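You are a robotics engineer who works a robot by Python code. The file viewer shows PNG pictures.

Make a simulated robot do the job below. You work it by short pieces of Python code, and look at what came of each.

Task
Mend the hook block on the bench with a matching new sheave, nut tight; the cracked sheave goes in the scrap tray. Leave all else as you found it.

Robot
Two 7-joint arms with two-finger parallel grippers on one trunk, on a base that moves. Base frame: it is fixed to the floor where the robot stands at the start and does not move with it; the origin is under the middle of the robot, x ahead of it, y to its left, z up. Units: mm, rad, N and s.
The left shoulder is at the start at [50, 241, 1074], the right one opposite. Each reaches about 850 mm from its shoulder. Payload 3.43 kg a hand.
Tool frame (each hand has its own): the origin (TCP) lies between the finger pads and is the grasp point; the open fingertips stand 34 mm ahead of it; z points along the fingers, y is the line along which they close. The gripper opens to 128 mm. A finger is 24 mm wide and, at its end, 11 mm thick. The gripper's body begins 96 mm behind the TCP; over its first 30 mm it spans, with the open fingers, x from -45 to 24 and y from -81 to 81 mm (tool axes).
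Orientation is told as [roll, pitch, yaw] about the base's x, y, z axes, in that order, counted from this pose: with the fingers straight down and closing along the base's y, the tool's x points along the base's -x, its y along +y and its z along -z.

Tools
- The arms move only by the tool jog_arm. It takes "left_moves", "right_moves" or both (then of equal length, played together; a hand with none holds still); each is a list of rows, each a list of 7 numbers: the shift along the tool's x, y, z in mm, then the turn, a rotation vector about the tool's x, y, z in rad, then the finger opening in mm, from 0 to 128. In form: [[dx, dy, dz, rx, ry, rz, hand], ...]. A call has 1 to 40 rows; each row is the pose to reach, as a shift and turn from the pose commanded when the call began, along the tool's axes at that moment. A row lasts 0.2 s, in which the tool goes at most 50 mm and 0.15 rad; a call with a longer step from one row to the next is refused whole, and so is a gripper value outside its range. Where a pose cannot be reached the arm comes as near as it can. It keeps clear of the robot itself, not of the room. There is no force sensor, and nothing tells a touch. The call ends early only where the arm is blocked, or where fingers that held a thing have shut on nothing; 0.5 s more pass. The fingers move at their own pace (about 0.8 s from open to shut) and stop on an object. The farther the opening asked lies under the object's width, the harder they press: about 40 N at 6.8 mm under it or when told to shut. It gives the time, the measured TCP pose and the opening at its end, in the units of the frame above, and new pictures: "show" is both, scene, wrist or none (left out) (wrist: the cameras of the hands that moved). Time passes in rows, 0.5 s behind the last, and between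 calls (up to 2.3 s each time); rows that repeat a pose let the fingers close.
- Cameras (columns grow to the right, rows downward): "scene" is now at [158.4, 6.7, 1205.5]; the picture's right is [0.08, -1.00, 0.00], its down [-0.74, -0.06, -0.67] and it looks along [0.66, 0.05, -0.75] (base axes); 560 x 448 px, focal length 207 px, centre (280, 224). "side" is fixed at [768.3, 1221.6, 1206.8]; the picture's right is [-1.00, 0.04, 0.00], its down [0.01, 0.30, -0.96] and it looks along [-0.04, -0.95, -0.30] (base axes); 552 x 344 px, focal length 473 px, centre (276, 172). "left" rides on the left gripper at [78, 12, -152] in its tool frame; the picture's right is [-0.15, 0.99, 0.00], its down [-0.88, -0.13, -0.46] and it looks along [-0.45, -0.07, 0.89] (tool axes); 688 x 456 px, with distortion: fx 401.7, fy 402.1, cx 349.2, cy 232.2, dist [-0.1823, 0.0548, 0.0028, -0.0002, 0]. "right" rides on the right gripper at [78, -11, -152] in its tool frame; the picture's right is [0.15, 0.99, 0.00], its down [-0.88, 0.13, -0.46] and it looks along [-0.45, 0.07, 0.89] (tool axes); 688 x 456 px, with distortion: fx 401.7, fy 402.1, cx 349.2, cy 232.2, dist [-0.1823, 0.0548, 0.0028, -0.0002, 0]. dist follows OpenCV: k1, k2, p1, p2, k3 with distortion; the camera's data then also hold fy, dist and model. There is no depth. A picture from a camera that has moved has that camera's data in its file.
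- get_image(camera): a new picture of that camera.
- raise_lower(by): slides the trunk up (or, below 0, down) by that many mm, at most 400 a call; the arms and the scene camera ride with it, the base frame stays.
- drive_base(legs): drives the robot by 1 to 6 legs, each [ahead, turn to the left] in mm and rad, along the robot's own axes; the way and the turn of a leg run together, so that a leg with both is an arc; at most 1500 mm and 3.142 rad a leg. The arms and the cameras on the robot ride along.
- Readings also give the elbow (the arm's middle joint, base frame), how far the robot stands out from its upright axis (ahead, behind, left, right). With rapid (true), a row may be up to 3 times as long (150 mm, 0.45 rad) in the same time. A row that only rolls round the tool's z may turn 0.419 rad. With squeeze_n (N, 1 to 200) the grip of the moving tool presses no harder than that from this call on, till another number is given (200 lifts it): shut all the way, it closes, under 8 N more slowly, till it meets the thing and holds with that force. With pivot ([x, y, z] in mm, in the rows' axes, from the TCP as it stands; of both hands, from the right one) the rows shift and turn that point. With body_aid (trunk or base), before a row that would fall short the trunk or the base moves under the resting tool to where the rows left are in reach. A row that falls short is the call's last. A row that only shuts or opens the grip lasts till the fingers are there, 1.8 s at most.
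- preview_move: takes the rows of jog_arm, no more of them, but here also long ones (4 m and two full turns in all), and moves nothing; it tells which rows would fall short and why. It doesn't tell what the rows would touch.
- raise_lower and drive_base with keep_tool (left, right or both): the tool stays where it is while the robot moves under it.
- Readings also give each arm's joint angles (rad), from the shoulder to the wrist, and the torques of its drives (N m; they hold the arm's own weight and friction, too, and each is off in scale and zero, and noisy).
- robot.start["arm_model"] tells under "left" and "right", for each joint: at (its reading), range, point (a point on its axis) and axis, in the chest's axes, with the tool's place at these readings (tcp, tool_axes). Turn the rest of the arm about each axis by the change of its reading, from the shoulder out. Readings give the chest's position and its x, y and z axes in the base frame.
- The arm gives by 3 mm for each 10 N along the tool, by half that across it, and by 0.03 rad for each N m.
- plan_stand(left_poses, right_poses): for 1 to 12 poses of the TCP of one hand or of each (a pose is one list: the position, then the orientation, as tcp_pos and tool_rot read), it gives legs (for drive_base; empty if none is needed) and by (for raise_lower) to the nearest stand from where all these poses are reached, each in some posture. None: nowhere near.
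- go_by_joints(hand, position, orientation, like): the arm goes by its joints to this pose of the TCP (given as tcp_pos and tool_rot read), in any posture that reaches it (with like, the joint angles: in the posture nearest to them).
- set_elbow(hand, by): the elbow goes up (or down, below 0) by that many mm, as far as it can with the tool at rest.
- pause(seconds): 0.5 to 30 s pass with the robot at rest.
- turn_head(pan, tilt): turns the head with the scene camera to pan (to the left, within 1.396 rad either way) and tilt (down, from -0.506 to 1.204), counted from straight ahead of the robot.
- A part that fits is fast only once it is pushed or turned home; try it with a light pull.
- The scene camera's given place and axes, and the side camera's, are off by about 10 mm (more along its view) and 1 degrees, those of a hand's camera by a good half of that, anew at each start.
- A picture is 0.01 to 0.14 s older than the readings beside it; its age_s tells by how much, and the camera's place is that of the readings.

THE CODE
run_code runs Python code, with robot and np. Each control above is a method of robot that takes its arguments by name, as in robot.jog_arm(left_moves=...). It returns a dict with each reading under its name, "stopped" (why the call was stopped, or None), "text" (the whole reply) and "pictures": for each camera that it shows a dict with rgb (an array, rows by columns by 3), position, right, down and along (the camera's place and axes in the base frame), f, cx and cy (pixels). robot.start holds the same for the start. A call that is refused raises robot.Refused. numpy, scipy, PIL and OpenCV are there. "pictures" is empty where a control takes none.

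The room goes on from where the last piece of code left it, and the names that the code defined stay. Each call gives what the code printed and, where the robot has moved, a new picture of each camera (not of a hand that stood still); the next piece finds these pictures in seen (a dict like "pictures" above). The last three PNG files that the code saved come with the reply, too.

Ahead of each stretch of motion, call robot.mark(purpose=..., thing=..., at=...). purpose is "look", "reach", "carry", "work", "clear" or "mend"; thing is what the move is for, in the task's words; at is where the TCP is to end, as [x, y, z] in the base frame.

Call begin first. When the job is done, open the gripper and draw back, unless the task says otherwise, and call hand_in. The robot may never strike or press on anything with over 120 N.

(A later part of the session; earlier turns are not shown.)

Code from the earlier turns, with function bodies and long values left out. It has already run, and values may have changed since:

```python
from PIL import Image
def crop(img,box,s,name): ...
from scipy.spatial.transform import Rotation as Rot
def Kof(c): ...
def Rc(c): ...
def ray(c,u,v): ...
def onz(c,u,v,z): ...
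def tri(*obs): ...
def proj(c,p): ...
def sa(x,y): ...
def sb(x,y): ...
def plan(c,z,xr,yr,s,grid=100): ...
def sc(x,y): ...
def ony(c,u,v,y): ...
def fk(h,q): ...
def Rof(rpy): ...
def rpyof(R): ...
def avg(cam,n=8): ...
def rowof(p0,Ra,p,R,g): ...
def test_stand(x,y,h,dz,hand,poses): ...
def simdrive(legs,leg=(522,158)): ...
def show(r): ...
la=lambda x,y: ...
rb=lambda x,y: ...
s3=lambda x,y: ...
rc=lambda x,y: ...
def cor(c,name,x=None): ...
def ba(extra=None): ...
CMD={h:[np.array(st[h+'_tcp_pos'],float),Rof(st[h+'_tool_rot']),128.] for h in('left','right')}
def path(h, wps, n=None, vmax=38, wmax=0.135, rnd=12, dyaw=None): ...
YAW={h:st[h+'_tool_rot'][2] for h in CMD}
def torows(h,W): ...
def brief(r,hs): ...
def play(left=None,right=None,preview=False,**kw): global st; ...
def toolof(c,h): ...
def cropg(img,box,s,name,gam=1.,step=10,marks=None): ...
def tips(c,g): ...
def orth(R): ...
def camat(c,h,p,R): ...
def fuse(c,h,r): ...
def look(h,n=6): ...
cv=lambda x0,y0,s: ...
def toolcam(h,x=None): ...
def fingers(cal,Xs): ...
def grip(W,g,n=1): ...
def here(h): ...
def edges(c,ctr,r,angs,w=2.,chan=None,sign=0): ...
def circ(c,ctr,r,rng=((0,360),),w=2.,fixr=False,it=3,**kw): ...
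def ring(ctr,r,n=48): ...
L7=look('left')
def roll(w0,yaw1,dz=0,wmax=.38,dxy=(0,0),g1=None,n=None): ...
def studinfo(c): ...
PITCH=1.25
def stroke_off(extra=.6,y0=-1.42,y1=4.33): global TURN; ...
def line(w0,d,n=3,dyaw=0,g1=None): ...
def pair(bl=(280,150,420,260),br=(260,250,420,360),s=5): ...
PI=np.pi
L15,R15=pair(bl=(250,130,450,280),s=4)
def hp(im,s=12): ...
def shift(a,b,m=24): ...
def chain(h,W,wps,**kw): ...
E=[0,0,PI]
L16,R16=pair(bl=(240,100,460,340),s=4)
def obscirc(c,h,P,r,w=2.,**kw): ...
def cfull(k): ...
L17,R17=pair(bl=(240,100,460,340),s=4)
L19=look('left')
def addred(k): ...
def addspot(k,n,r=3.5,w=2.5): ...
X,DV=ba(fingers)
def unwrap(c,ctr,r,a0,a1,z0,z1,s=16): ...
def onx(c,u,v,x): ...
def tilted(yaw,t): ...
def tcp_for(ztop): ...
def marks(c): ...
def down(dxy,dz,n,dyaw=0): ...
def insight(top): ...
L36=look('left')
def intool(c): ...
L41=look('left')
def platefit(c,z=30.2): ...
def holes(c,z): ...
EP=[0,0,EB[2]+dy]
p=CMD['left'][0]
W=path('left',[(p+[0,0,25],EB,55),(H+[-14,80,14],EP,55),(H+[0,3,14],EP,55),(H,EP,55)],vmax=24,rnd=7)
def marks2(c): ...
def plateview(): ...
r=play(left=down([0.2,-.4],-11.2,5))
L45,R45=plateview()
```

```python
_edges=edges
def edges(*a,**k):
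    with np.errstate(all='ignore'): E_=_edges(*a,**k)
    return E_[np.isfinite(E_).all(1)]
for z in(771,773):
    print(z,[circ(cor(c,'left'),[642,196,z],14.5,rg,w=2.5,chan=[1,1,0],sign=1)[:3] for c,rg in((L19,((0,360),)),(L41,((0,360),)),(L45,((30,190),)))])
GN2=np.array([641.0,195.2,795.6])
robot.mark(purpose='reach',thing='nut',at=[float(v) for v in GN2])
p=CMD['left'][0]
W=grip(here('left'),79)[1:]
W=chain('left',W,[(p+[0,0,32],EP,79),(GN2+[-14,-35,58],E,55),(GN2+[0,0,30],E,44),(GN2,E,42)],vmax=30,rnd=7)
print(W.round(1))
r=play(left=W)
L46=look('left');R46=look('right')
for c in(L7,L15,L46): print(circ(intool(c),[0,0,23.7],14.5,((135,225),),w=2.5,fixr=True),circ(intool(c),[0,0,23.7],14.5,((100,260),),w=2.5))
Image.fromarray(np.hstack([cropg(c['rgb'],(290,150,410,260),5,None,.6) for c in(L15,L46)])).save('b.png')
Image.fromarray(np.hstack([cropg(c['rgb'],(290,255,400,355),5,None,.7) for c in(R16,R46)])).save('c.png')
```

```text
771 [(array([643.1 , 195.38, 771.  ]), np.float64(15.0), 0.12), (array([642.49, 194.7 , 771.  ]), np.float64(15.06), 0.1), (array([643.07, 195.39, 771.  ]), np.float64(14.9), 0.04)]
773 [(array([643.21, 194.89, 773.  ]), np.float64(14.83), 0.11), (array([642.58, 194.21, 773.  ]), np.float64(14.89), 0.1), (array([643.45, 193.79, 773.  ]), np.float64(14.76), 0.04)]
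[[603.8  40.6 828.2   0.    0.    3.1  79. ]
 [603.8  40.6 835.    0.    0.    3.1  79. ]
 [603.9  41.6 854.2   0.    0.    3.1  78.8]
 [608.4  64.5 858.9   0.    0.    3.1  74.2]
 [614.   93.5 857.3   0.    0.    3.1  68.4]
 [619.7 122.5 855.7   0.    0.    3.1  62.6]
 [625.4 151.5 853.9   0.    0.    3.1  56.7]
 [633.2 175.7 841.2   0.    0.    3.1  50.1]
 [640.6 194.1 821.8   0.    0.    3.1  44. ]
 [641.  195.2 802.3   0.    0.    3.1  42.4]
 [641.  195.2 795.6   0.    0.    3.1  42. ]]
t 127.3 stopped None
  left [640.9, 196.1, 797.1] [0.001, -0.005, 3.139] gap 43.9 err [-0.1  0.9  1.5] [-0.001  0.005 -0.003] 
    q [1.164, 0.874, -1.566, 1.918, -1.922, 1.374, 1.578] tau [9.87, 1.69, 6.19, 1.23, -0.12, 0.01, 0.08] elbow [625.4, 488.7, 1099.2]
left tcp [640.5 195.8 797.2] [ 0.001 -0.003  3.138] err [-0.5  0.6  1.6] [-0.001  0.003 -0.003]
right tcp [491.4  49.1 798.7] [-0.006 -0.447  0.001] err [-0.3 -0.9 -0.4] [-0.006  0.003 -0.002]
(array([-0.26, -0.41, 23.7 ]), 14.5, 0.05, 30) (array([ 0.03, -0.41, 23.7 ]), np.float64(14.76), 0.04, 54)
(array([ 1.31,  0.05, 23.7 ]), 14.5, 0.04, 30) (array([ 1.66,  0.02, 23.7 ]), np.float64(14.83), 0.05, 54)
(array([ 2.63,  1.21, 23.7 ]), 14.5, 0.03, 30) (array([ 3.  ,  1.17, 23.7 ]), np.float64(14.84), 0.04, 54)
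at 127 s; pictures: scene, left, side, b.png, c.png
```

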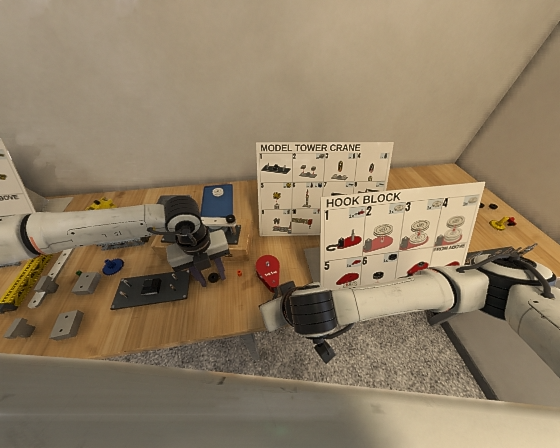

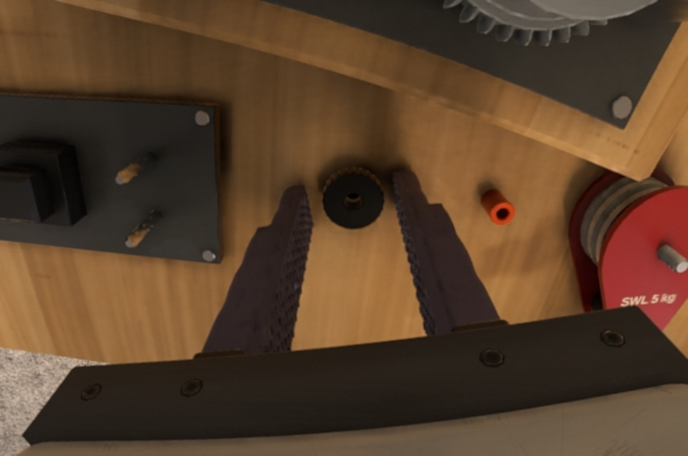

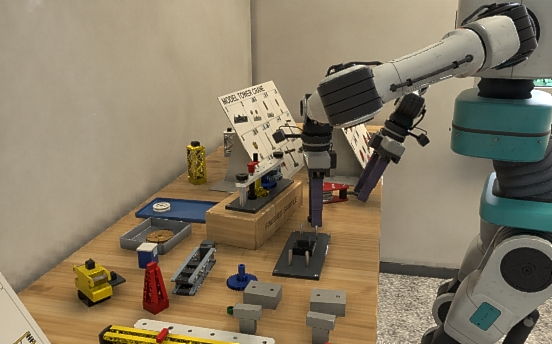

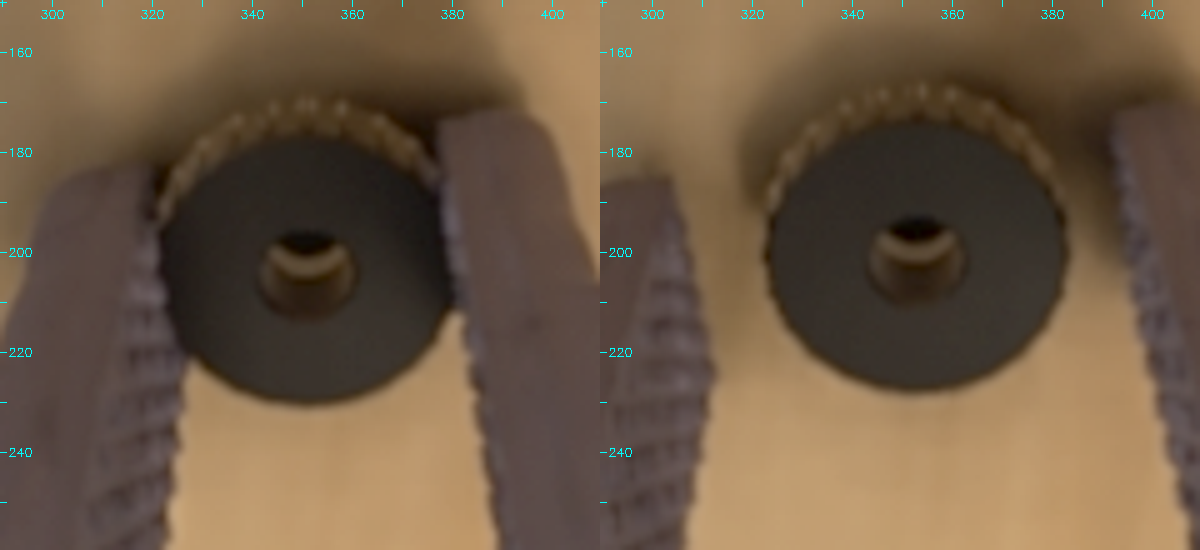

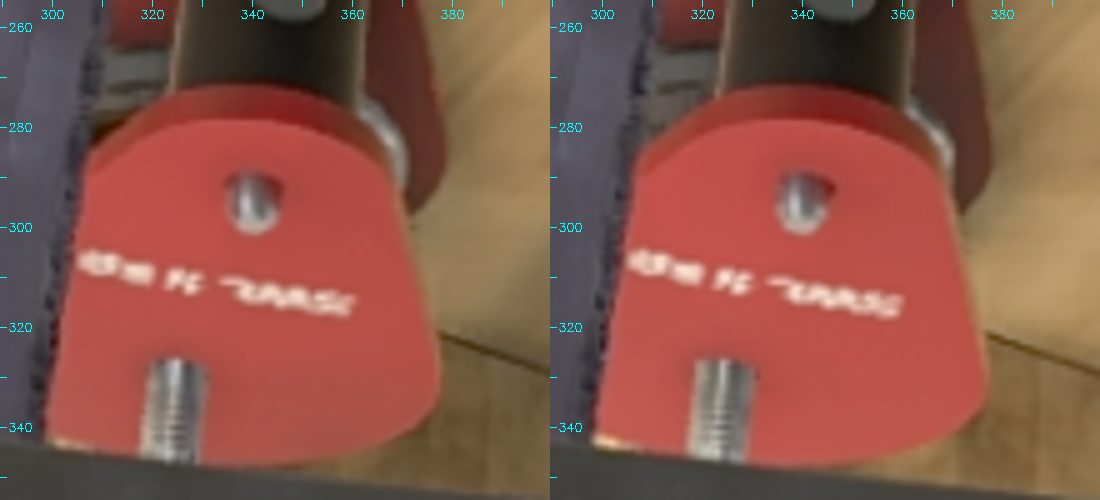

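```python
r=play(left=grip(line(here('left'),[2.4,-1.1,-.8],2),15))
L47=look('left');f=circ(intool(L47),[0,0,23.5],14.8,((120,240),),w=2.5,fixr=True);print(f);NT=f[0]
assert 26<r['left_finger_gap']<30
EU=[0,0,4.28];OFF=np.array([1.1,.7,.5])
H=np.r_[604.4,41.4,826.5]-Rof(EU)@NT-OFF
robot.mark(purpose='carry',thing='nut',at=[float(v) for v in H-[0,0,11]])
p=CMD['left'][0]
W=path('left',[(p+[0,0,30],E,15),(H+[14,70,12],[0,0,3.8],15),(H+[0,3,12],EU,15),(H,EU,15)],vmax=24,wmax=.145,rnd=6);print(W.round(2));play(left=W,preview=True)
r=play(left=W)
L48=look('left');R48=look('right')
def nutview(a,b):
    cL=cor(a,'left');d={}
    d['red']=circ(cL,X['red'],6.3,w=2,chan=[1,-1,-1],sign=-1)[0]-X['red']
    pl=circ(cL,[604.6,41.5,797.0],34.6,((-110,-45),(-10,12)),w=2,fixr=True)
    n=circ(cL,a['tcp']+a['R']@NT,14.8,((190,300),),w=2,fixr=True);print(d,'plate',pl,'nut',n)
    Image.fromarray(np.hstack([cropg(a['rgb'],(240,105,430,260),5,None,.6,marks=[(proj(cL,ring([604.4,41.4,809.7],3.1,12)),(0,255,0)),(proj(cL,ring([604.6,41.5,797.],34.6,60)),(0,255,0)),(proj(cL,ring([549.1,45.4,802],1.8,8)),(0,255,0))]),cropg(b['rgb'],(290,205,400,360),5,None,.6)])).save('b.png')
nutview(L48,R48)
```

```text
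t 128.4 stopped None
  left [643.8, 194.1, 795.8] [0.0, -0.004, -3.135] gap 28.4 err [0.4 0.  1. ] [-0.     0.004  0.007] 
    q [1.164, 0.869, -1.564, 1.902, -1.92, 1.372, 1.578] tau [9.91, 1.79, 6.44, 1.71, -0.07, -0.1, 0.03] elbow [627.0, 489.0, 1098.8]
left tcp [643.6 193.9 795.1] [ 0.001 -0.004 -3.135] err [ 0.2 -0.2  0.3] [-0.001  0.004  0.006]
(array([-0.95, -0.04, 23.5 ]), 14.8, 0.04, 40)
[[643.4  194.1  798.81   0.     0.     3.14  15.  ]
 [643.4  194.09 810.76   0.     0.     3.14  15.  ]
 [641.91 189.3  826.4    0.     0.     3.18  15.  ]
 [636.67 172.46 834.42   0.     0.     3.31  15.  ]
 [631.31 155.22 842.09   0.     0.     3.45  15.  ]
 [625.95 137.97 849.75   0.     0.     3.59  15.  ]
 [620.59 120.73 857.4    0.     0.     3.73  15.  ]
 [615.87 102.57 861.47   0.     0.     3.86  15.  ]
 [611.85  83.38 861.5    0.     0.     4.    15.  ]
 [607.84  64.19 861.5    0.     0.     4.14  15.  ]
 [604.53  48.12 860.49   0.     0.     4.25  15.  ]
 [603.77  42.63 853.13   0.     0.     4.28  15.  ]
 [603.73  41.55 849.5    0.     0.     4.28  15.  ]]
every row is in reach
t 131.3 stopped None
  left [606.1, 41.9, 847.5] [-0.001, 0.002, -2.008] gap 28.4 err [ 2.4  0.4 -2. ] [ 0.002  0.    -0.005] 
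    q [1.223, 0.391, -1.44, 1.648, -1.892, 1.59, 2.875] tau [12.42, -0.03, 6.6, 1.74, -0.11, -0.12, 0.02] elbow [636.1, 341.4, 1087.8]
left tcp [605.3  41.6 847.9] [ 0.     0.002 -2.008] err [ 1.6  0.1 -1.6] [ 0.002 -0.001 -0.004]
right tcp [491.4  49.1 798.8] [-0.006 -0.447  0.001] err [-0.3 -0.9 -0.4] [-0.006  0.003 -0.002]
{'red': array([ 1.02 , -0.64 ,  0.004])} plate (array([605.16,  41.37, 797.  ]), 34.6, 0.16, 30) nut (array([604.97,  40.85, 824.43]), 14.8, 0.04, 37)
at 131 s; pictures: scene, left, side, b.png
```

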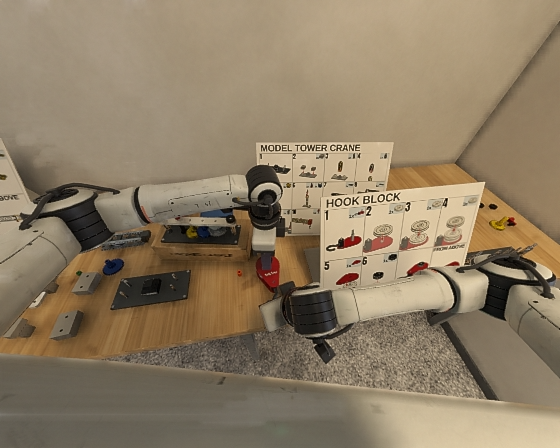

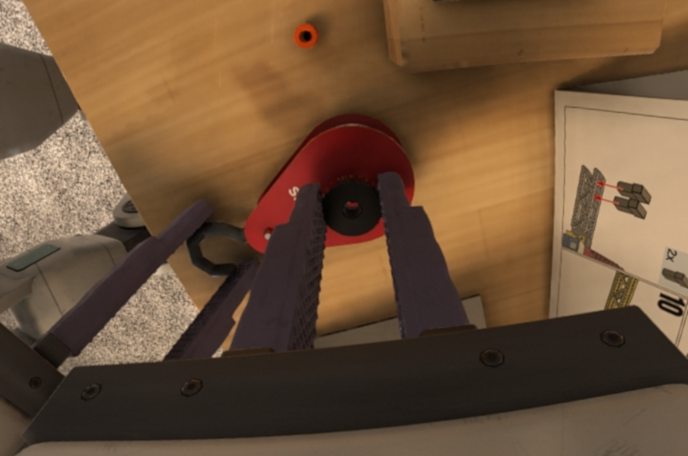

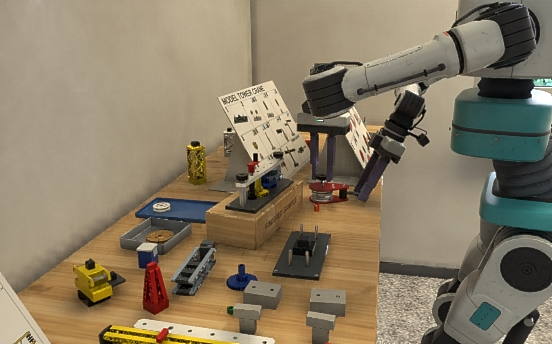

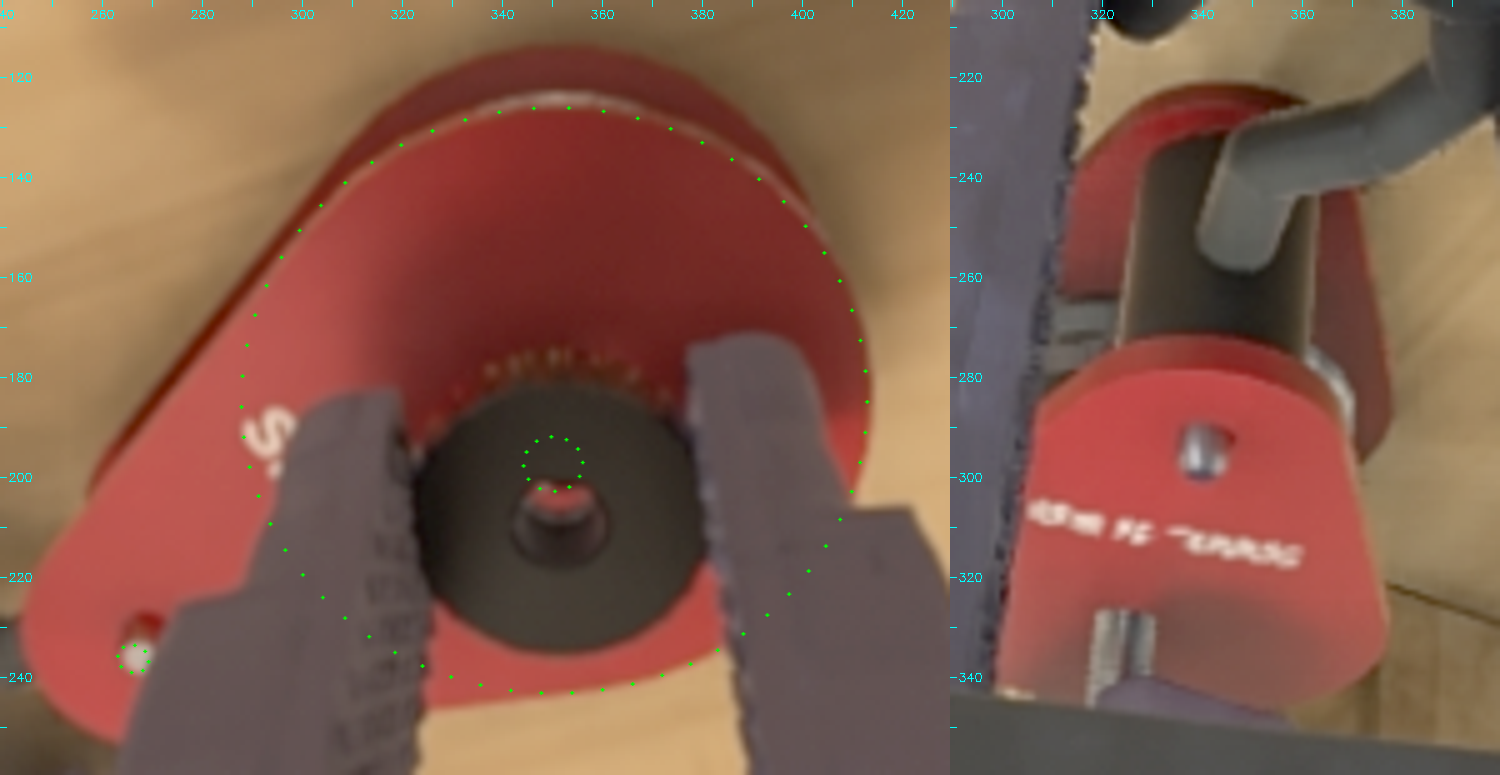

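```python
r=play(left=down([0,0],-7.5,4))
L49=look('left');R49=look('right');nutview(L49,R49);studinfo.x=3.;studinfo(L49)
```

```text
t 132.6 stopped None
  left [604.0, 41.5, 842.6] [0.003, -0.001, -2.001] gap 28.4 err [ 0.3 -0.   0.6] [-0.002 -0.002  0.002] 
    q [1.213, 0.391, -1.447, 1.646, -1.904, 1.578, 2.878] tau [11.95, 0.02, 6.45, 1.92, 0.11, 0.07, 0.08] elbow [633.6, 341.4, 1082.4]
left tcp [604.2  41.1 842.5] [ 0.004 -0.    -2.001] err [ 0.5 -0.4  0.5] [-0.002 -0.004  0.002]
right tcp [491.4  49.1 798.8] [-0.007 -0.447  0.001] err [-0.3 -0.9 -0.4] [-0.006  0.003 -0.002]
{'red': array([ 0.16 , -1.13 ,  0.004])} plate (array([604.56,  41.02, 797.  ]), 34.6, 0.45, 28) nut (array([603.91,  40.25, 819.03]), 14.8, 0.03, 37)
nut (array([-1.34, -0.03, 23.7 ]), 14.5, 0.05, 30) stud (array([ 2.2 ,  0.01, 23.7 ]), 3.2, 0.14, 54) depth 7.96
at 133 s; pictures: scene, left, side, b.png
```

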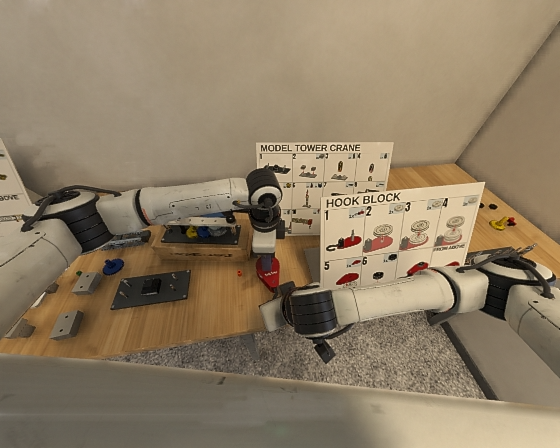

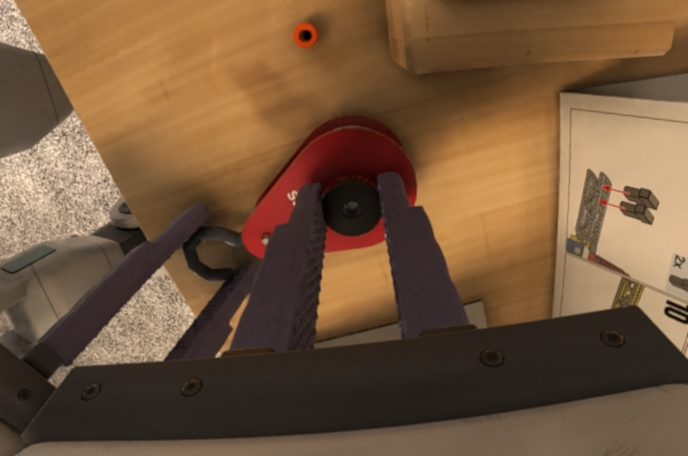

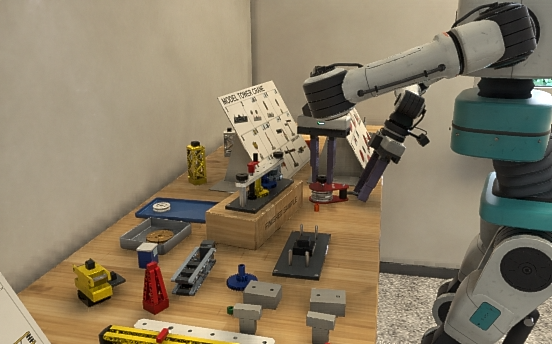

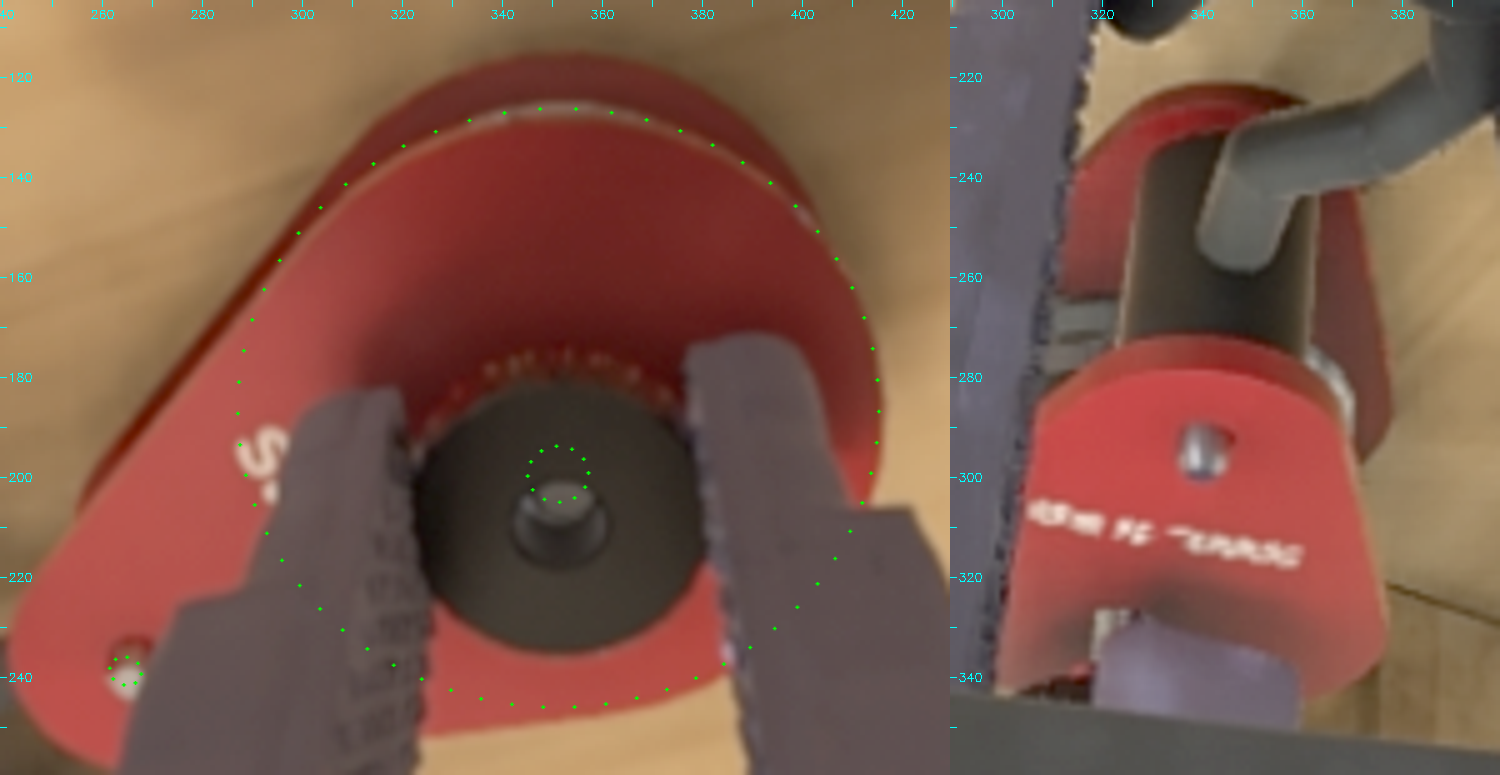

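```python
C=np.array([603.6,40.6])
robot.mark(purpose='work',thing='nut',at=[603.6,40.6,835.])
W=line(here('left'),[.3,0,-2.6],2)
Wr=roll(W,-1.42,-1.25*5.7/2/PI,wmax=.33)
for w in Wr: w[:2]=C-(Rof(w[3:6])@[-1.0,0,0])[:2]
r=play(left=np.vstack([W,Wr]));brief(r,['right']);TON=5.7
L50,R50=pair();studinfo.x=1.5;studinfo(L50)
```

```text
t 137.2 stopped None
  left [604.2, 41.3, 838.1] [0.0, -0.005, -1.417] gap 28.4 err [ 0.8 -0.3 -0.2] [-0.005 -0.001  0.003] 
    q [1.459, 0.382, -1.775, 1.639, -1.693, 1.332, -2.77] tau [13.06, 1.61, 6.04, 0.46, -0.06, 0.54, 0.0] elbow [647.6, 332.7, 1148.1]
t 137.2 stopped None
  right [491.0, 49.6, 798.9] [-0.007, -0.449, 0.004] gap 41.9 err [-0.7 -0.4 -0.2] [-0.006  0.001  0.001] 
    q [1.052, 0.344, -1.742, 2.101, -2.604, 1.431, -1.799] tau [9.2, -0.89, 5.43, 2.31, -0.64, 0.25, 0.24] elbow [297.3, -233.6, 1034.2]
left tcp [604.4  41.3 838. ] [-0.001 -0.004 -1.416] err [ 1.  -0.3 -0.2] [-0.004  0.     0.004]
right tcp [491.5  48.9 798.3] [-0.007 -0.447  0.005] err [-0.2 -1.1 -0.8] [-0.007  0.003  0.002]
nut (array([-1.33, -0.06, 23.7 ]), 14.5, 0.02, 30) stud (array([ 1.79,  0.14, 23.7 ]), 3.2, 0.13, 54) depth 7.01
at 137 s; pictures: scene, left, side, a.png
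```

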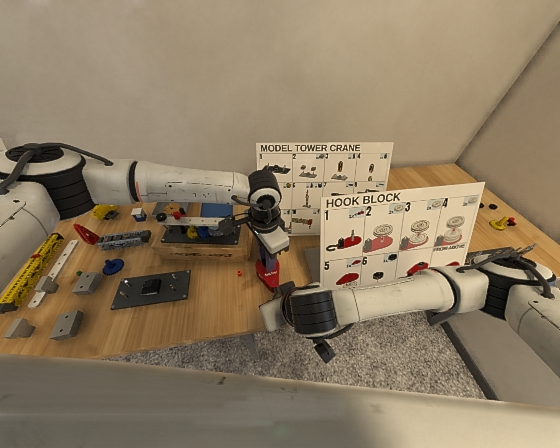

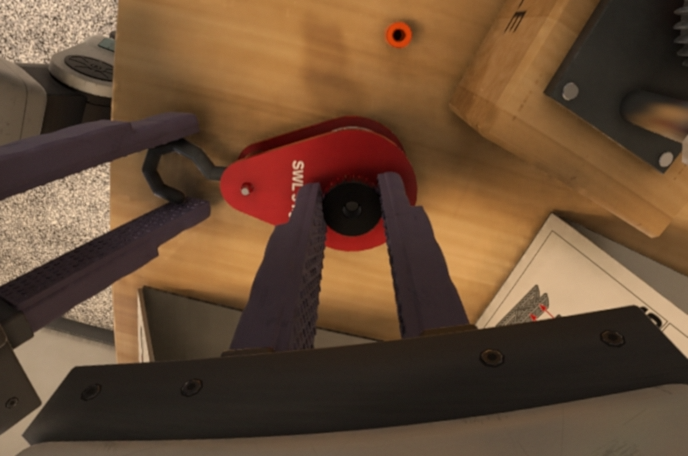

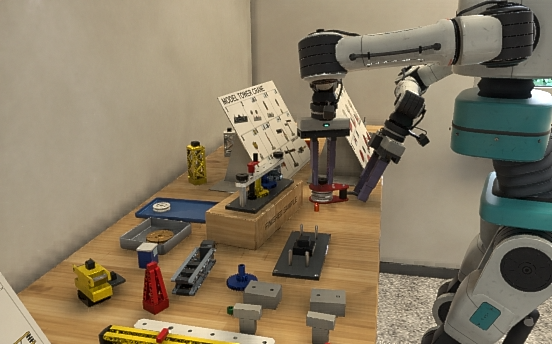

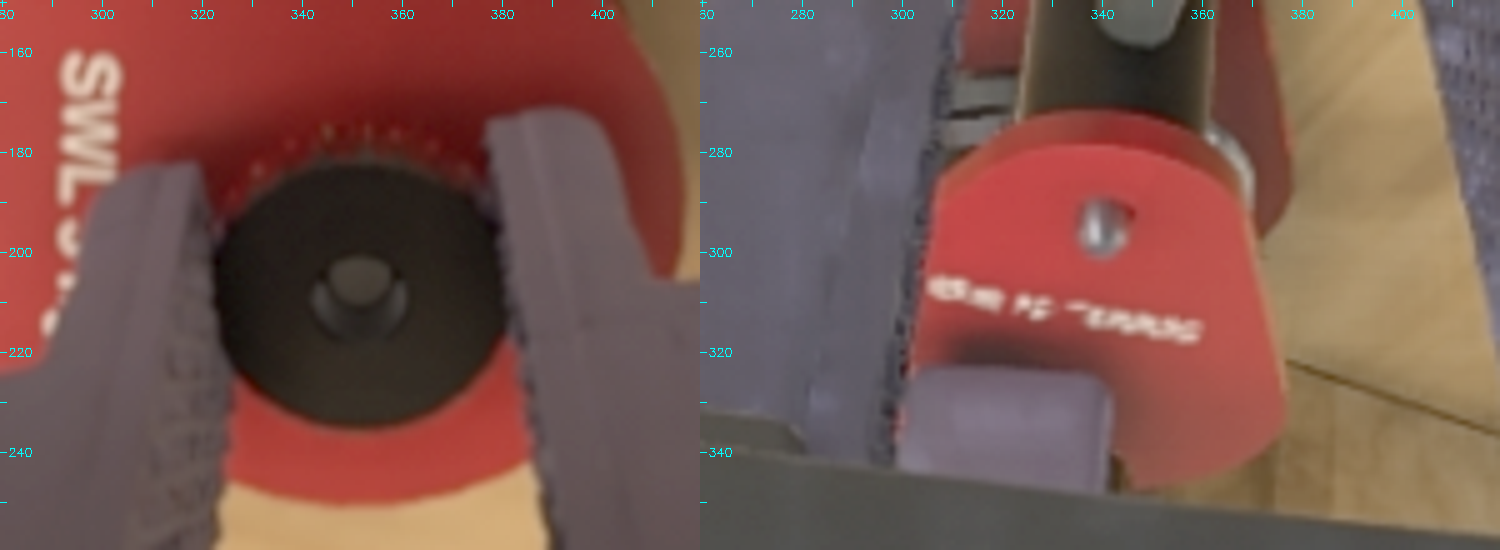

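```python
def stroke_on(zg,press=1.2,y0=4.28,y1=-1.45,wmax=.4):
    global TON
    W=grip(here('left'),38)[1:]
    W=np.vstack([W,roll(W,y0,zg-W[-1,2],wmax=.4,dxy=C-W[-1,:2])]);W=grip(W,15)
    Wr=roll(W,y1,-PITCH*(y0-y1)/2/PI,wmax=wmax);Wr[:,2]-=press*np.minimum(1,np.arange(1,len(Wr)+1)/3)
    r=play(left=np.vstack([W,Wr]));TON+=y0-y1;brief(r,['right'])
    a,b=pair();studinfo(a);print('turns on',TON/2/PI);return a,b
studinfo.x=2.3
L51,R51=stroke_on(839.3,1.5)
```

```text
t 145.8 stopped None
  left [604.0, 41.8, 838.7] [-0.002, 0.001, -1.455] gap 28.4 err [0.4 1.2 2. ] [ 0.001  0.002 -0.005] 
    q [1.466, 0.377, -1.78, 1.635, -1.686, 1.333, -2.806] tau [11.58, 0.52, 5.23, -0.13, -0.16, -0.17, -0.04] elbow [646.5, 331.8, 1149.8]
t 145.8 stopped None
  right [491.1, 49.6, 798.9] [-0.007, -0.452, 0.001] gap 41.9 err [-0.6 -0.4 -0.2] [-0.006 -0.002 -0.002] 
    q [1.052, 0.346, -1.742, 2.103, -2.606, 1.431, -1.798] tau [8.64, -1.13, 5.25, 3.06, -0.3, 0.11, 0.15] elbow [297.3, -233.6, 1034.2]
left tcp [604.6  41.5 838.8] [-0.     0.002 -1.454] err [1.  0.9 2.1] [ 0.002  0.    -0.004]
right tcp [491.6  48.9 798.3] [-0.007 -0.45   0.002] err [-0.1 -1.1 -0.8] [-0.006  0.    -0.001]
nut (array([-0.56,  0.07, 23.7 ]), 14.5, 0.03, 30) stud (array([ 1.75,  0.23, 23.7 ]), 3.2, 0.16, 54) depth 5.19
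turns on 1.8191409995403638
at 146 s; pictures: scene, side, a.png
```

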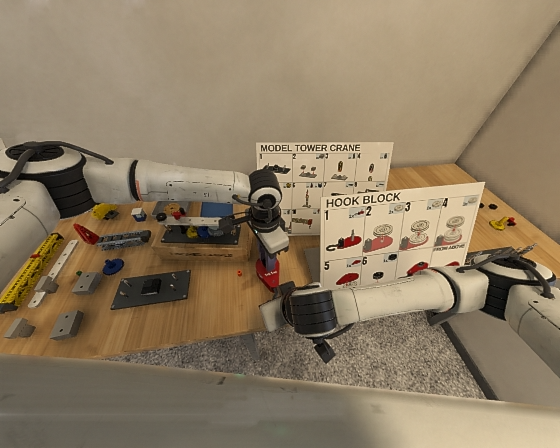

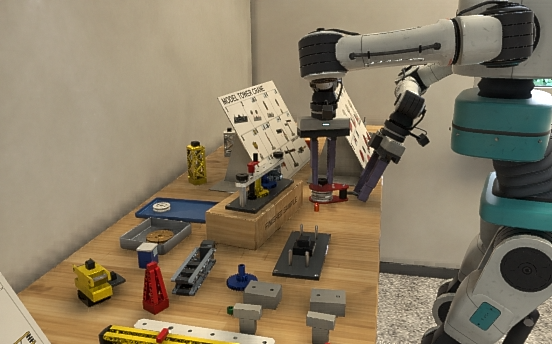

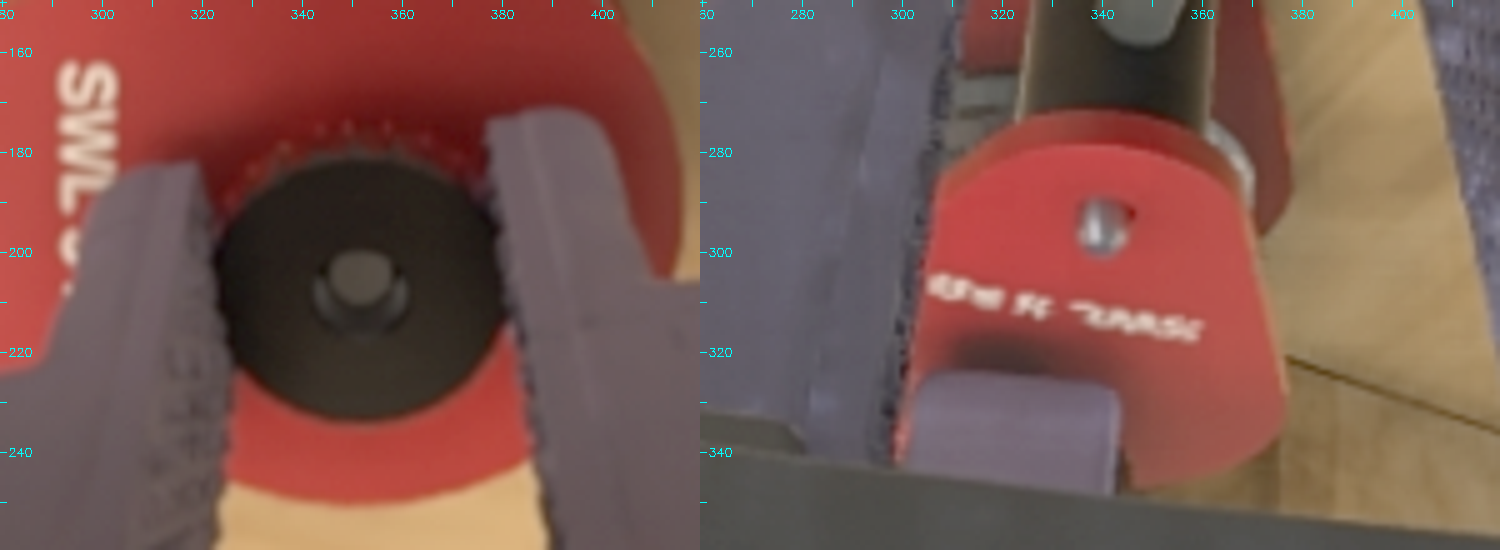

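```python
studinfo.x=1.5
L52,R52=stroke_on(838.0,.6)
```

```text
t 154.5 stopped None
  left [604.0, 41.3, 837.3] [0.002, -0.003, -1.446] gap 28.7 err [0.4 0.7 1. ] [-0.003 -0.002  0.004] 
    q [1.468, 0.375, -1.791, 1.635, -1.688, 1.321, -2.798] tau [12.99, -0.24, 7.32, 0.82, 0.09, -0.43, 0.05] elbow [645.8, 328.5, 1151.7]
t 154.5 stopped None
  right [491.1, 49.4, 798.9] [-0.006, -0.449, -0.002] gap 41.9 err [-0.6 -0.6 -0.2] [-0.005  0.001 -0.005] 
    q [1.051, 0.346, -1.742, 2.101, -2.608, 1.433, -1.796] tau [8.79, -1.74, 5.47, 2.81, -0.31, 0.06, 0.04] elbow [295.5, -232.6, 1031.7]
left tcp [604.5  41.  837.2] [ 0.002 -0.002 -1.446] err [0.9 0.4 0.9] [-0.002 -0.003  0.004]
right tcp [492.3  48.7 798.1] [-0.006 -0.448 -0.002] err [ 0.5 -1.3 -1. ] [-0.005  0.002 -0.005]
nut (array([-1.13, -0.01, 23.7 ]), 14.5, 0.03, 30) stud (array([ 0.69,  0.39, 23.7 ]), 3.2, 0.06, 54) depth 4.09
turns on 2.7310988234569242
at 154 s; pictures: scene, side, a.png
```

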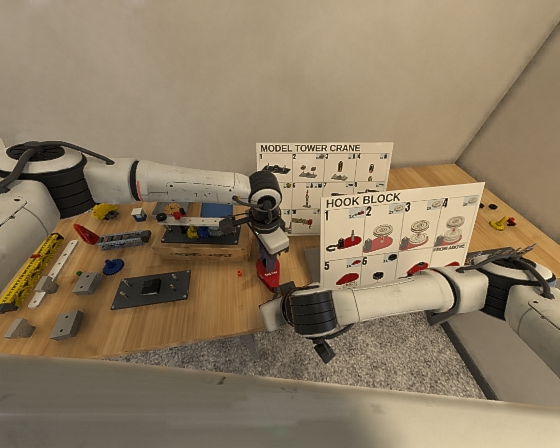

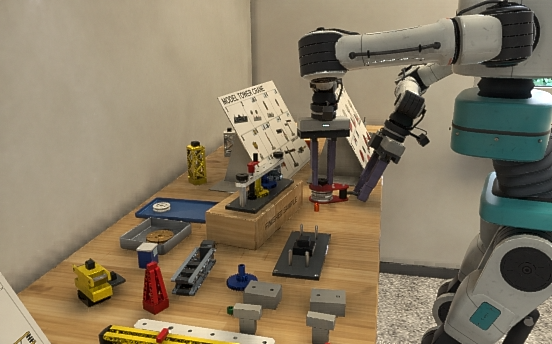

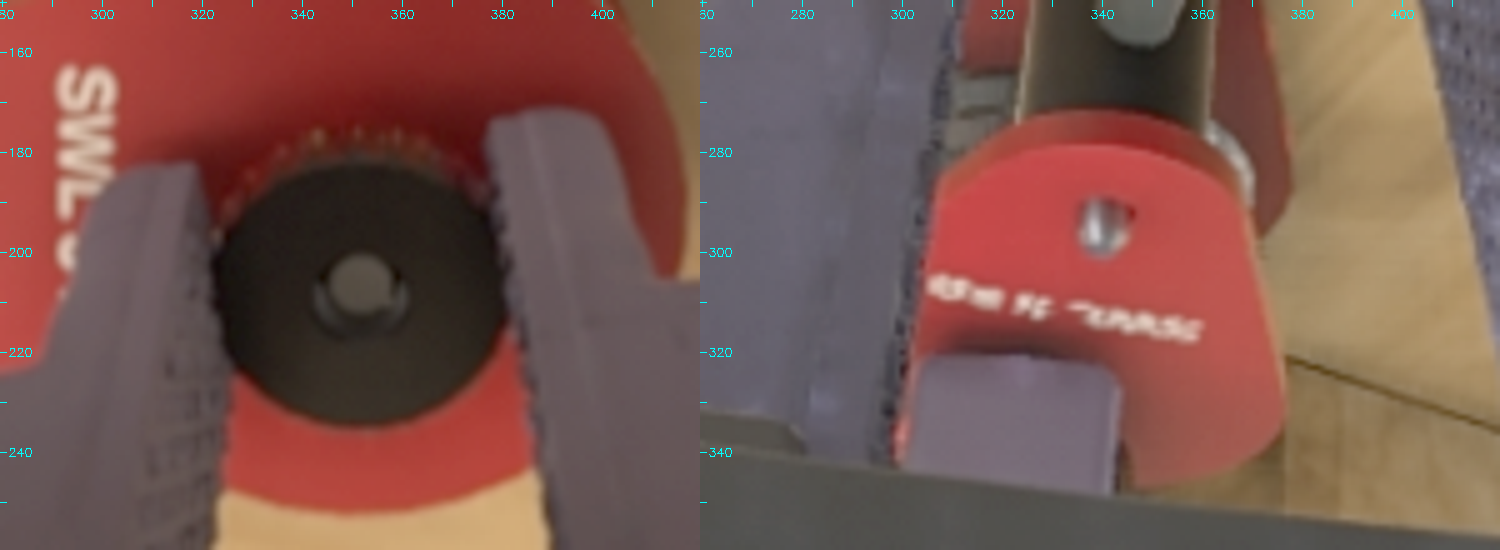

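```python
studinfo.x=.5
L53,R53=stroke_on(837.0,.4)
```

```text
t 163.1 stopped None
  left [603.8, 41.5, 836.8] [0.003, 0.003, -1.452] gap 28.3 err [0.2 0.9 1.3] [ 0.003 -0.003 -0.002] 
    q [1.475, 0.37, -1.803, 1.632, -1.681, 1.312, -2.801] tau [12.41, -1.21, 6.63, 0.59, 0.22, -0.37, 0.01] elbow [647.9, 328.7, 1151.5]
t 163.1 stopped None
  right [490.9, 49.5, 798.9] [-0.005, -0.449, 0.002] gap 41.9 err [-0.8 -0.5 -0.2] [-0.005  0.001 -0.   ] 
    q [1.051, 0.346, -1.744, 2.101, -2.609, 1.429, -1.798] tau [8.72, -1.29, 5.8, 2.9, -0.55, 0.07, 0.15] elbow [295.5, -232.6, 1031.7]
left tcp [604.2  41.  836.7] [ 0.003  0.002 -1.452] err [0.6 0.4 1.2] [ 0.003 -0.002 -0.003]
right tcp [491.5  49.  799. ] [-0.006 -0.449  0.002] err [-0.2 -1.  -0.1] [-0.005  0.001 -0.001]
nut (array([-0.68,  0.04, 23.7 ]), 14.5, 0.03, 30) stud (array([ 0.53,  0.16, 23.7 ]), 3.2, 0.09, 54) depth 2.72
turns on 3.6430566473734847
at 163 s; pictures: scene, side, a.png
```

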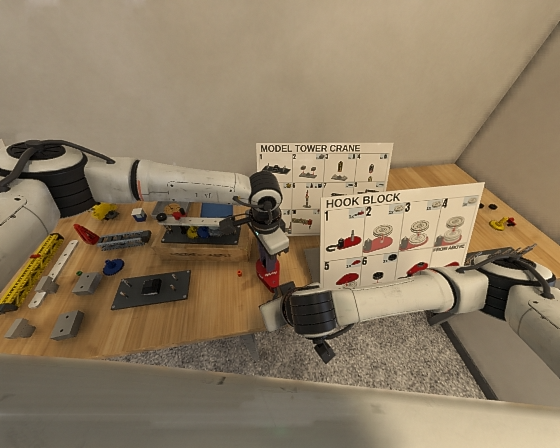

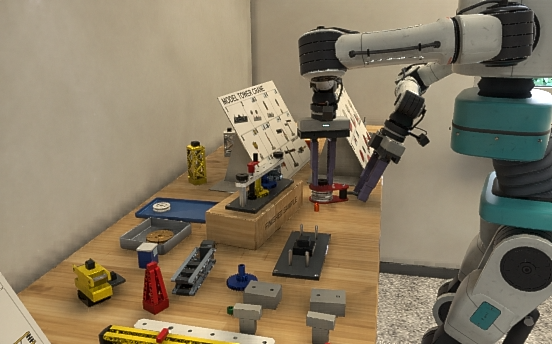

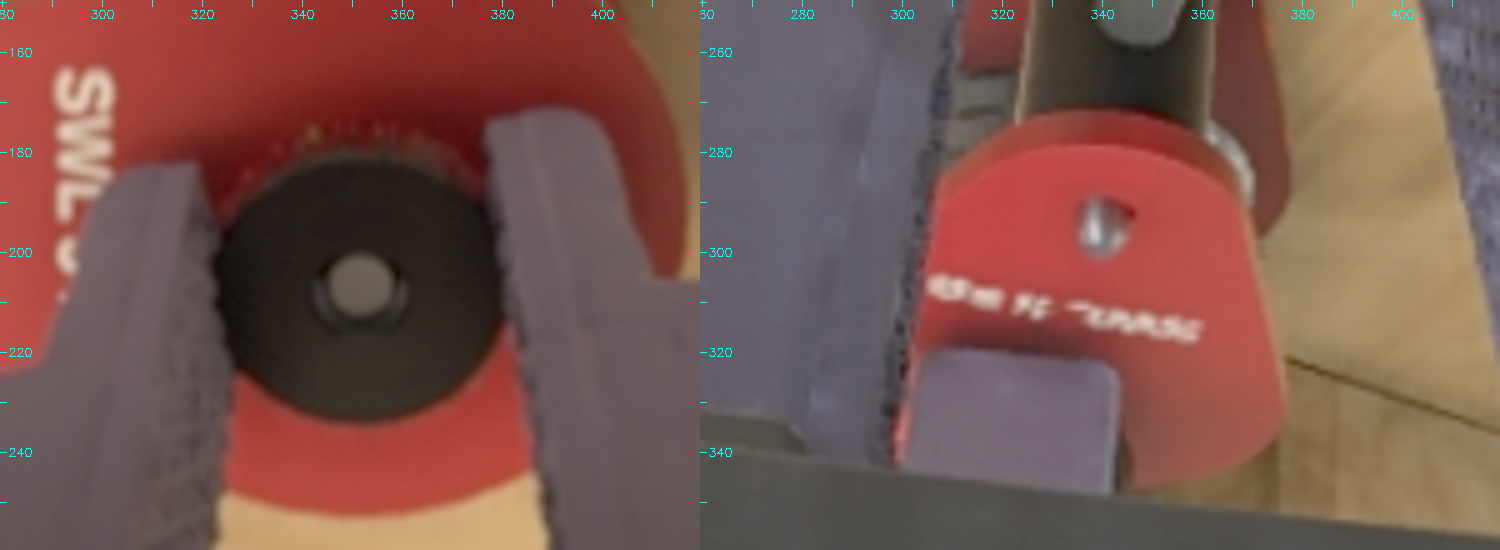

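```python
W=grip(here('left'),38)[1:]
W=np.vstack([W,roll(W,4.28,835.6-W[-1,2],wmax=.4)]);W=grip(W,15)
W=np.vstack([W,roll(W,2.28,-.6,wmax=.35)])
r=play(left=W);TON+=2
def tq(r): return r['left_joint torques'][6],Rot.from_matrix(Rof(r['left_tool_rot'])@CMD['left'][1].T).as_rotvec()[2]
while tq(r)[0]>-.15 and tq(r)[1]<.011 and YAW['left']>-1.0:
    r=play(left=roll(here('left'),YAW['left']-.5,-.1,n=3));TON+=.5
brief(r,['right']);print(tq(r),TON/2/PI)
L54,R54=pair();studinfo.x=.3;studinfo(L54)
```

```text
t 169.9 stopped None
  left [604.5, 41.7, 837.3] [0.001, 0.0, 2.288] gap 28.3 err [0.9 1.1 2.3] [-0.001  0.001  0.008] 
    q [1.34, 0.391, -1.627, 1.632, -1.794, 1.442, 0.911] tau [12.07, -0.26, 5.82, 0.83, -0.14, -0.04, -0.18] elbow [641.4, 336.2, 1115.0]
t 169.9 stopped None
  right [491.1, 49.6, 798.9] [-0.007, -0.449, 0.002] gap 41.9 err [-0.6 -0.4 -0.2] [-0.006  0.001 -0.001] 
    q [1.052, 0.346, -1.742, 2.103, -2.604, 1.433, -1.798] tau [8.7, -1.12, 5.59, 2.78, -0.4, 0.16, 0.13] elbow [294.0, -235.2, 1032.1]
(-0.18, np.float64(0.00799999933333188)) 3.961366533557275
left tcp [603.8  41.5 836.7] [0.002 0.001 2.287] err [0.2 0.9 1.7] [-0.002  0.001  0.007]
right tcp [491.7  49.1 799. ] [-0.007 -0.449  0.002] err [ 0.  -0.9 -0.2] [-0.006  0.002 -0.001]
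nut (array([-0.13,  0.15, 23.7 ]), 14.5, 0.05, 30) stud (array([ 0.79,  0.12, 23.7 ]), 3.2, 0.06, 54) depth 2.07
at 170 s; pictures: scene, left, side, a.png
```

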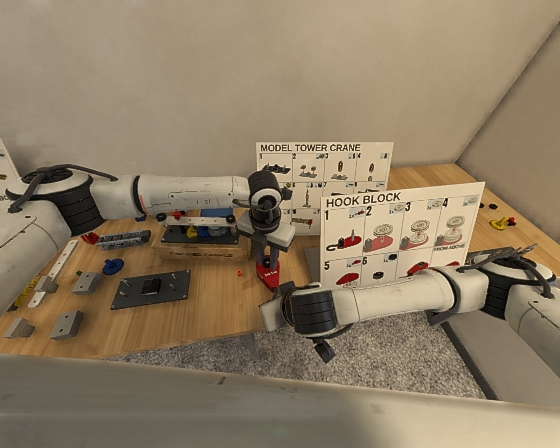

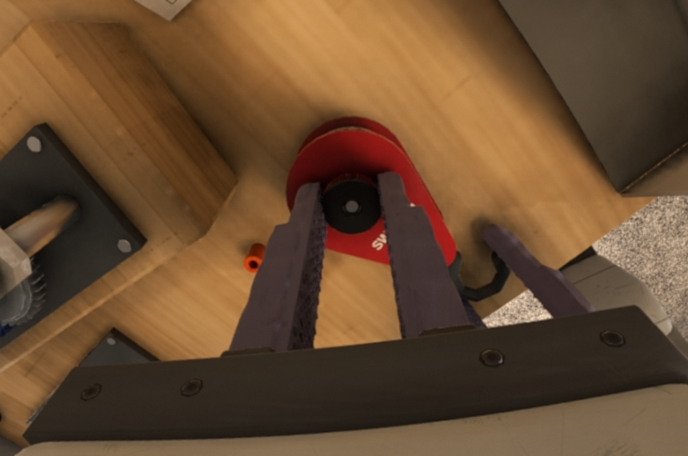

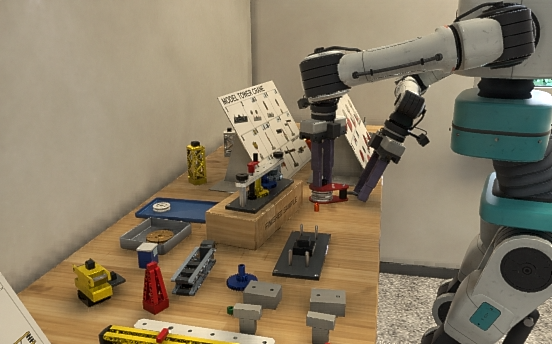

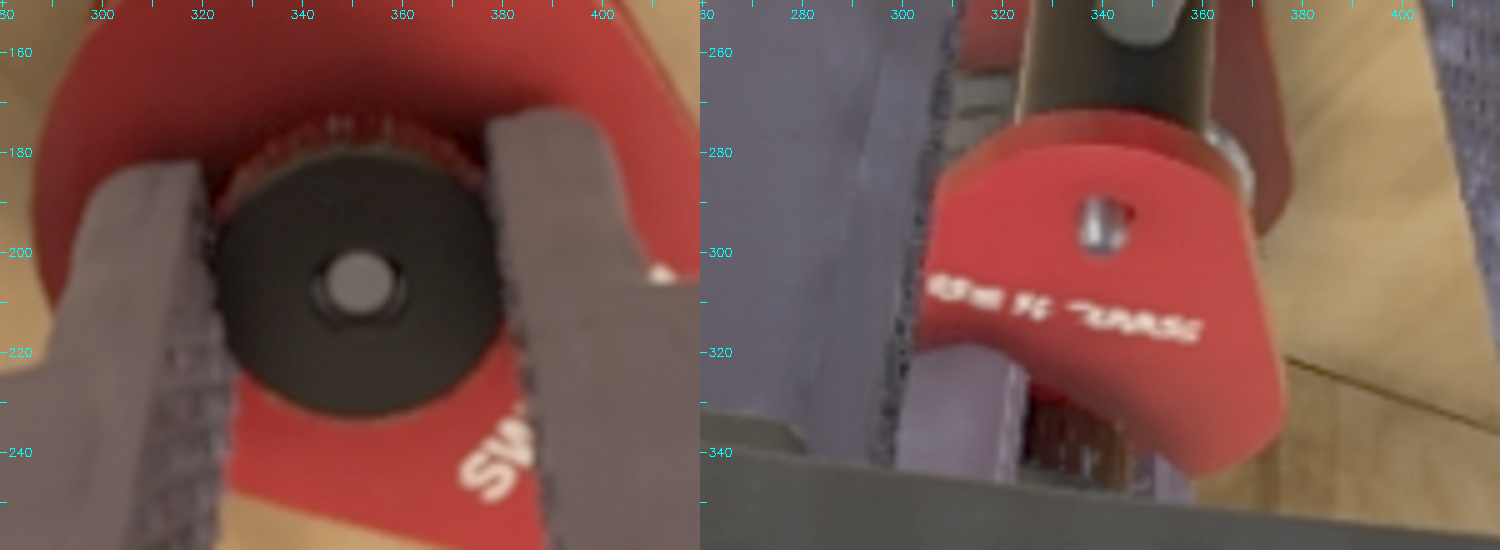

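```python
hist=[tq(r)]
for i in range(6):
    r=play(left=roll(here('left'),YAW['left']-.15,0.1 if i<3 else 0,n=2));TON+=.15;hist.append(tq(r))
    if hist[-1][0]<-.85 or (hist[-1][0]<-.5 and hist[-1][0]>hist[-2][0]-.03): break
print(np.array(hist));brief(r,['right'])
L55,R55=pair();studinfo(L55)
```

```text
t 170.6 stopped None
  left [604.6, 41.6, 837.2] [-0.001, 0.002, 2.139] gap 28.3 err [1.  1.  2.1] [-0.001 -0.002  0.009] 
    q [1.347, 0.391, -1.634, 1.632, -1.789, 1.436, 0.768] tau [12.86, -0.46, 6.25, 0.82, -0.08, 0.12, -0.3] elbow [645.1, 336.0, 1115.5]
t 171.4 stopped None
  left [604.6, 41.5, 837.2] [0.0, 0.003, 1.989] gap 28.3 err [1.  0.9 2. ] [-0.003 -0.001  0.009] 
    q [1.353, 0.389, -1.642, 1.632, -1.784, 1.429, 0.618] tau [12.16, -0.03, 5.71, 0.96, -0.16, 0.02, -0.39] elbow [643.3, 333.6, 1115.6]
t 172.1 stopped None
  left [604.4, 41.8, 837.1] [0.0, 0.0, 1.841] gap 28.3 err [0.8 1.2 1.8] [0.    0.    0.011] 
    q [1.36, 0.389, -1.651, 1.634, -1.778, 1.424, 0.471] tau [12.85, -0.04, 6.36, 1.26, -0.09, 0.0, -0.39] elbow [645.3, 335.7, 1119.9]
t 172.8 stopped None
  left [604.3, 41.2, 837.0] [0.001, 0.004, 1.697] gap 28.6 err [0.7 0.6 1.7] [-0.004  0.001  0.017] 
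    q [1.365, 0.389, -1.656, 1.634, -1.773, 1.417, 0.328] tau [12.79, -0.23, 6.27, 0.95, -0.1, 0.2, -0.56] elbow [647.6, 336.8, 1119.0]
t 173.5 stopped None
  left [604.4, 41.6, 837.0] [0.0, 0.0, 1.539] gap 28.8 err [0.8 1.  1.7] [0.    0.    0.009] 
    q [1.372, 0.387, -1.667, 1.632, -1.768, 1.414, 0.169] tau [12.49, -0.28, 6.87, 1.18, -0.2, -0.2, -0.37] elbow [643.0, 334.2, 1121.8]
t 174.1 stopped None
  left [604.8, 41.8, 837.0] [-0.001, -0.001, 1.392] gap 28.6 err [1.2 1.2 1.7] [ 0.001 -0.001  0.012] 
    q [1.377, 0.389, -1.674, 1.634, -1.766, 1.408, 0.028] tau [12.55, -0.45, 6.32, 1.82, 0.38, -0.06, -0.28] elbow [646.1, 333.3, 1122.4]
[[-0.18   0.008]
 [-0.3    0.009]
 [-0.39   0.009]
 [-0.39   0.011]
 [-0.56   0.017]
 [-0.37   0.009]
 [-0.28   0.012]]
t 174.1 stopped None
  right [491.3, 47.6, 798.0] [-0.004, -0.451, -0.003] gap 41.8 err [-0.4 -2.4 -1.1] [-0.004 -0.001 -0.005] 
    q [1.051, 0.346, -1.74, 2.105, -2.606, 1.435, -1.794] tau [9.14, -0.85, 5.06, 2.73, -0.41, 0.33, -0.09] elbow [294.6, -235.5, 1030.8]
left tcp [604.8  42.  836.1] [0.    0.001 1.393] err [1.2 1.4 0.8] [-0.001  0.001  0.013]
right tcp [491.6  48.3 798.3] [-0.005 -0.45  -0.002] err [-0.1 -1.7 -0.9] [-0.004  0.    -0.004]
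nut (array([-0.81,  0.09, 23.7 ]), 14.5, 0.17, 30) stud (array([ 1.27, -0.47, 23.7 ]), 3.2, 0.11, 54) depth 4.67
at 174 s; pictures: scene, left, side, a.png
```

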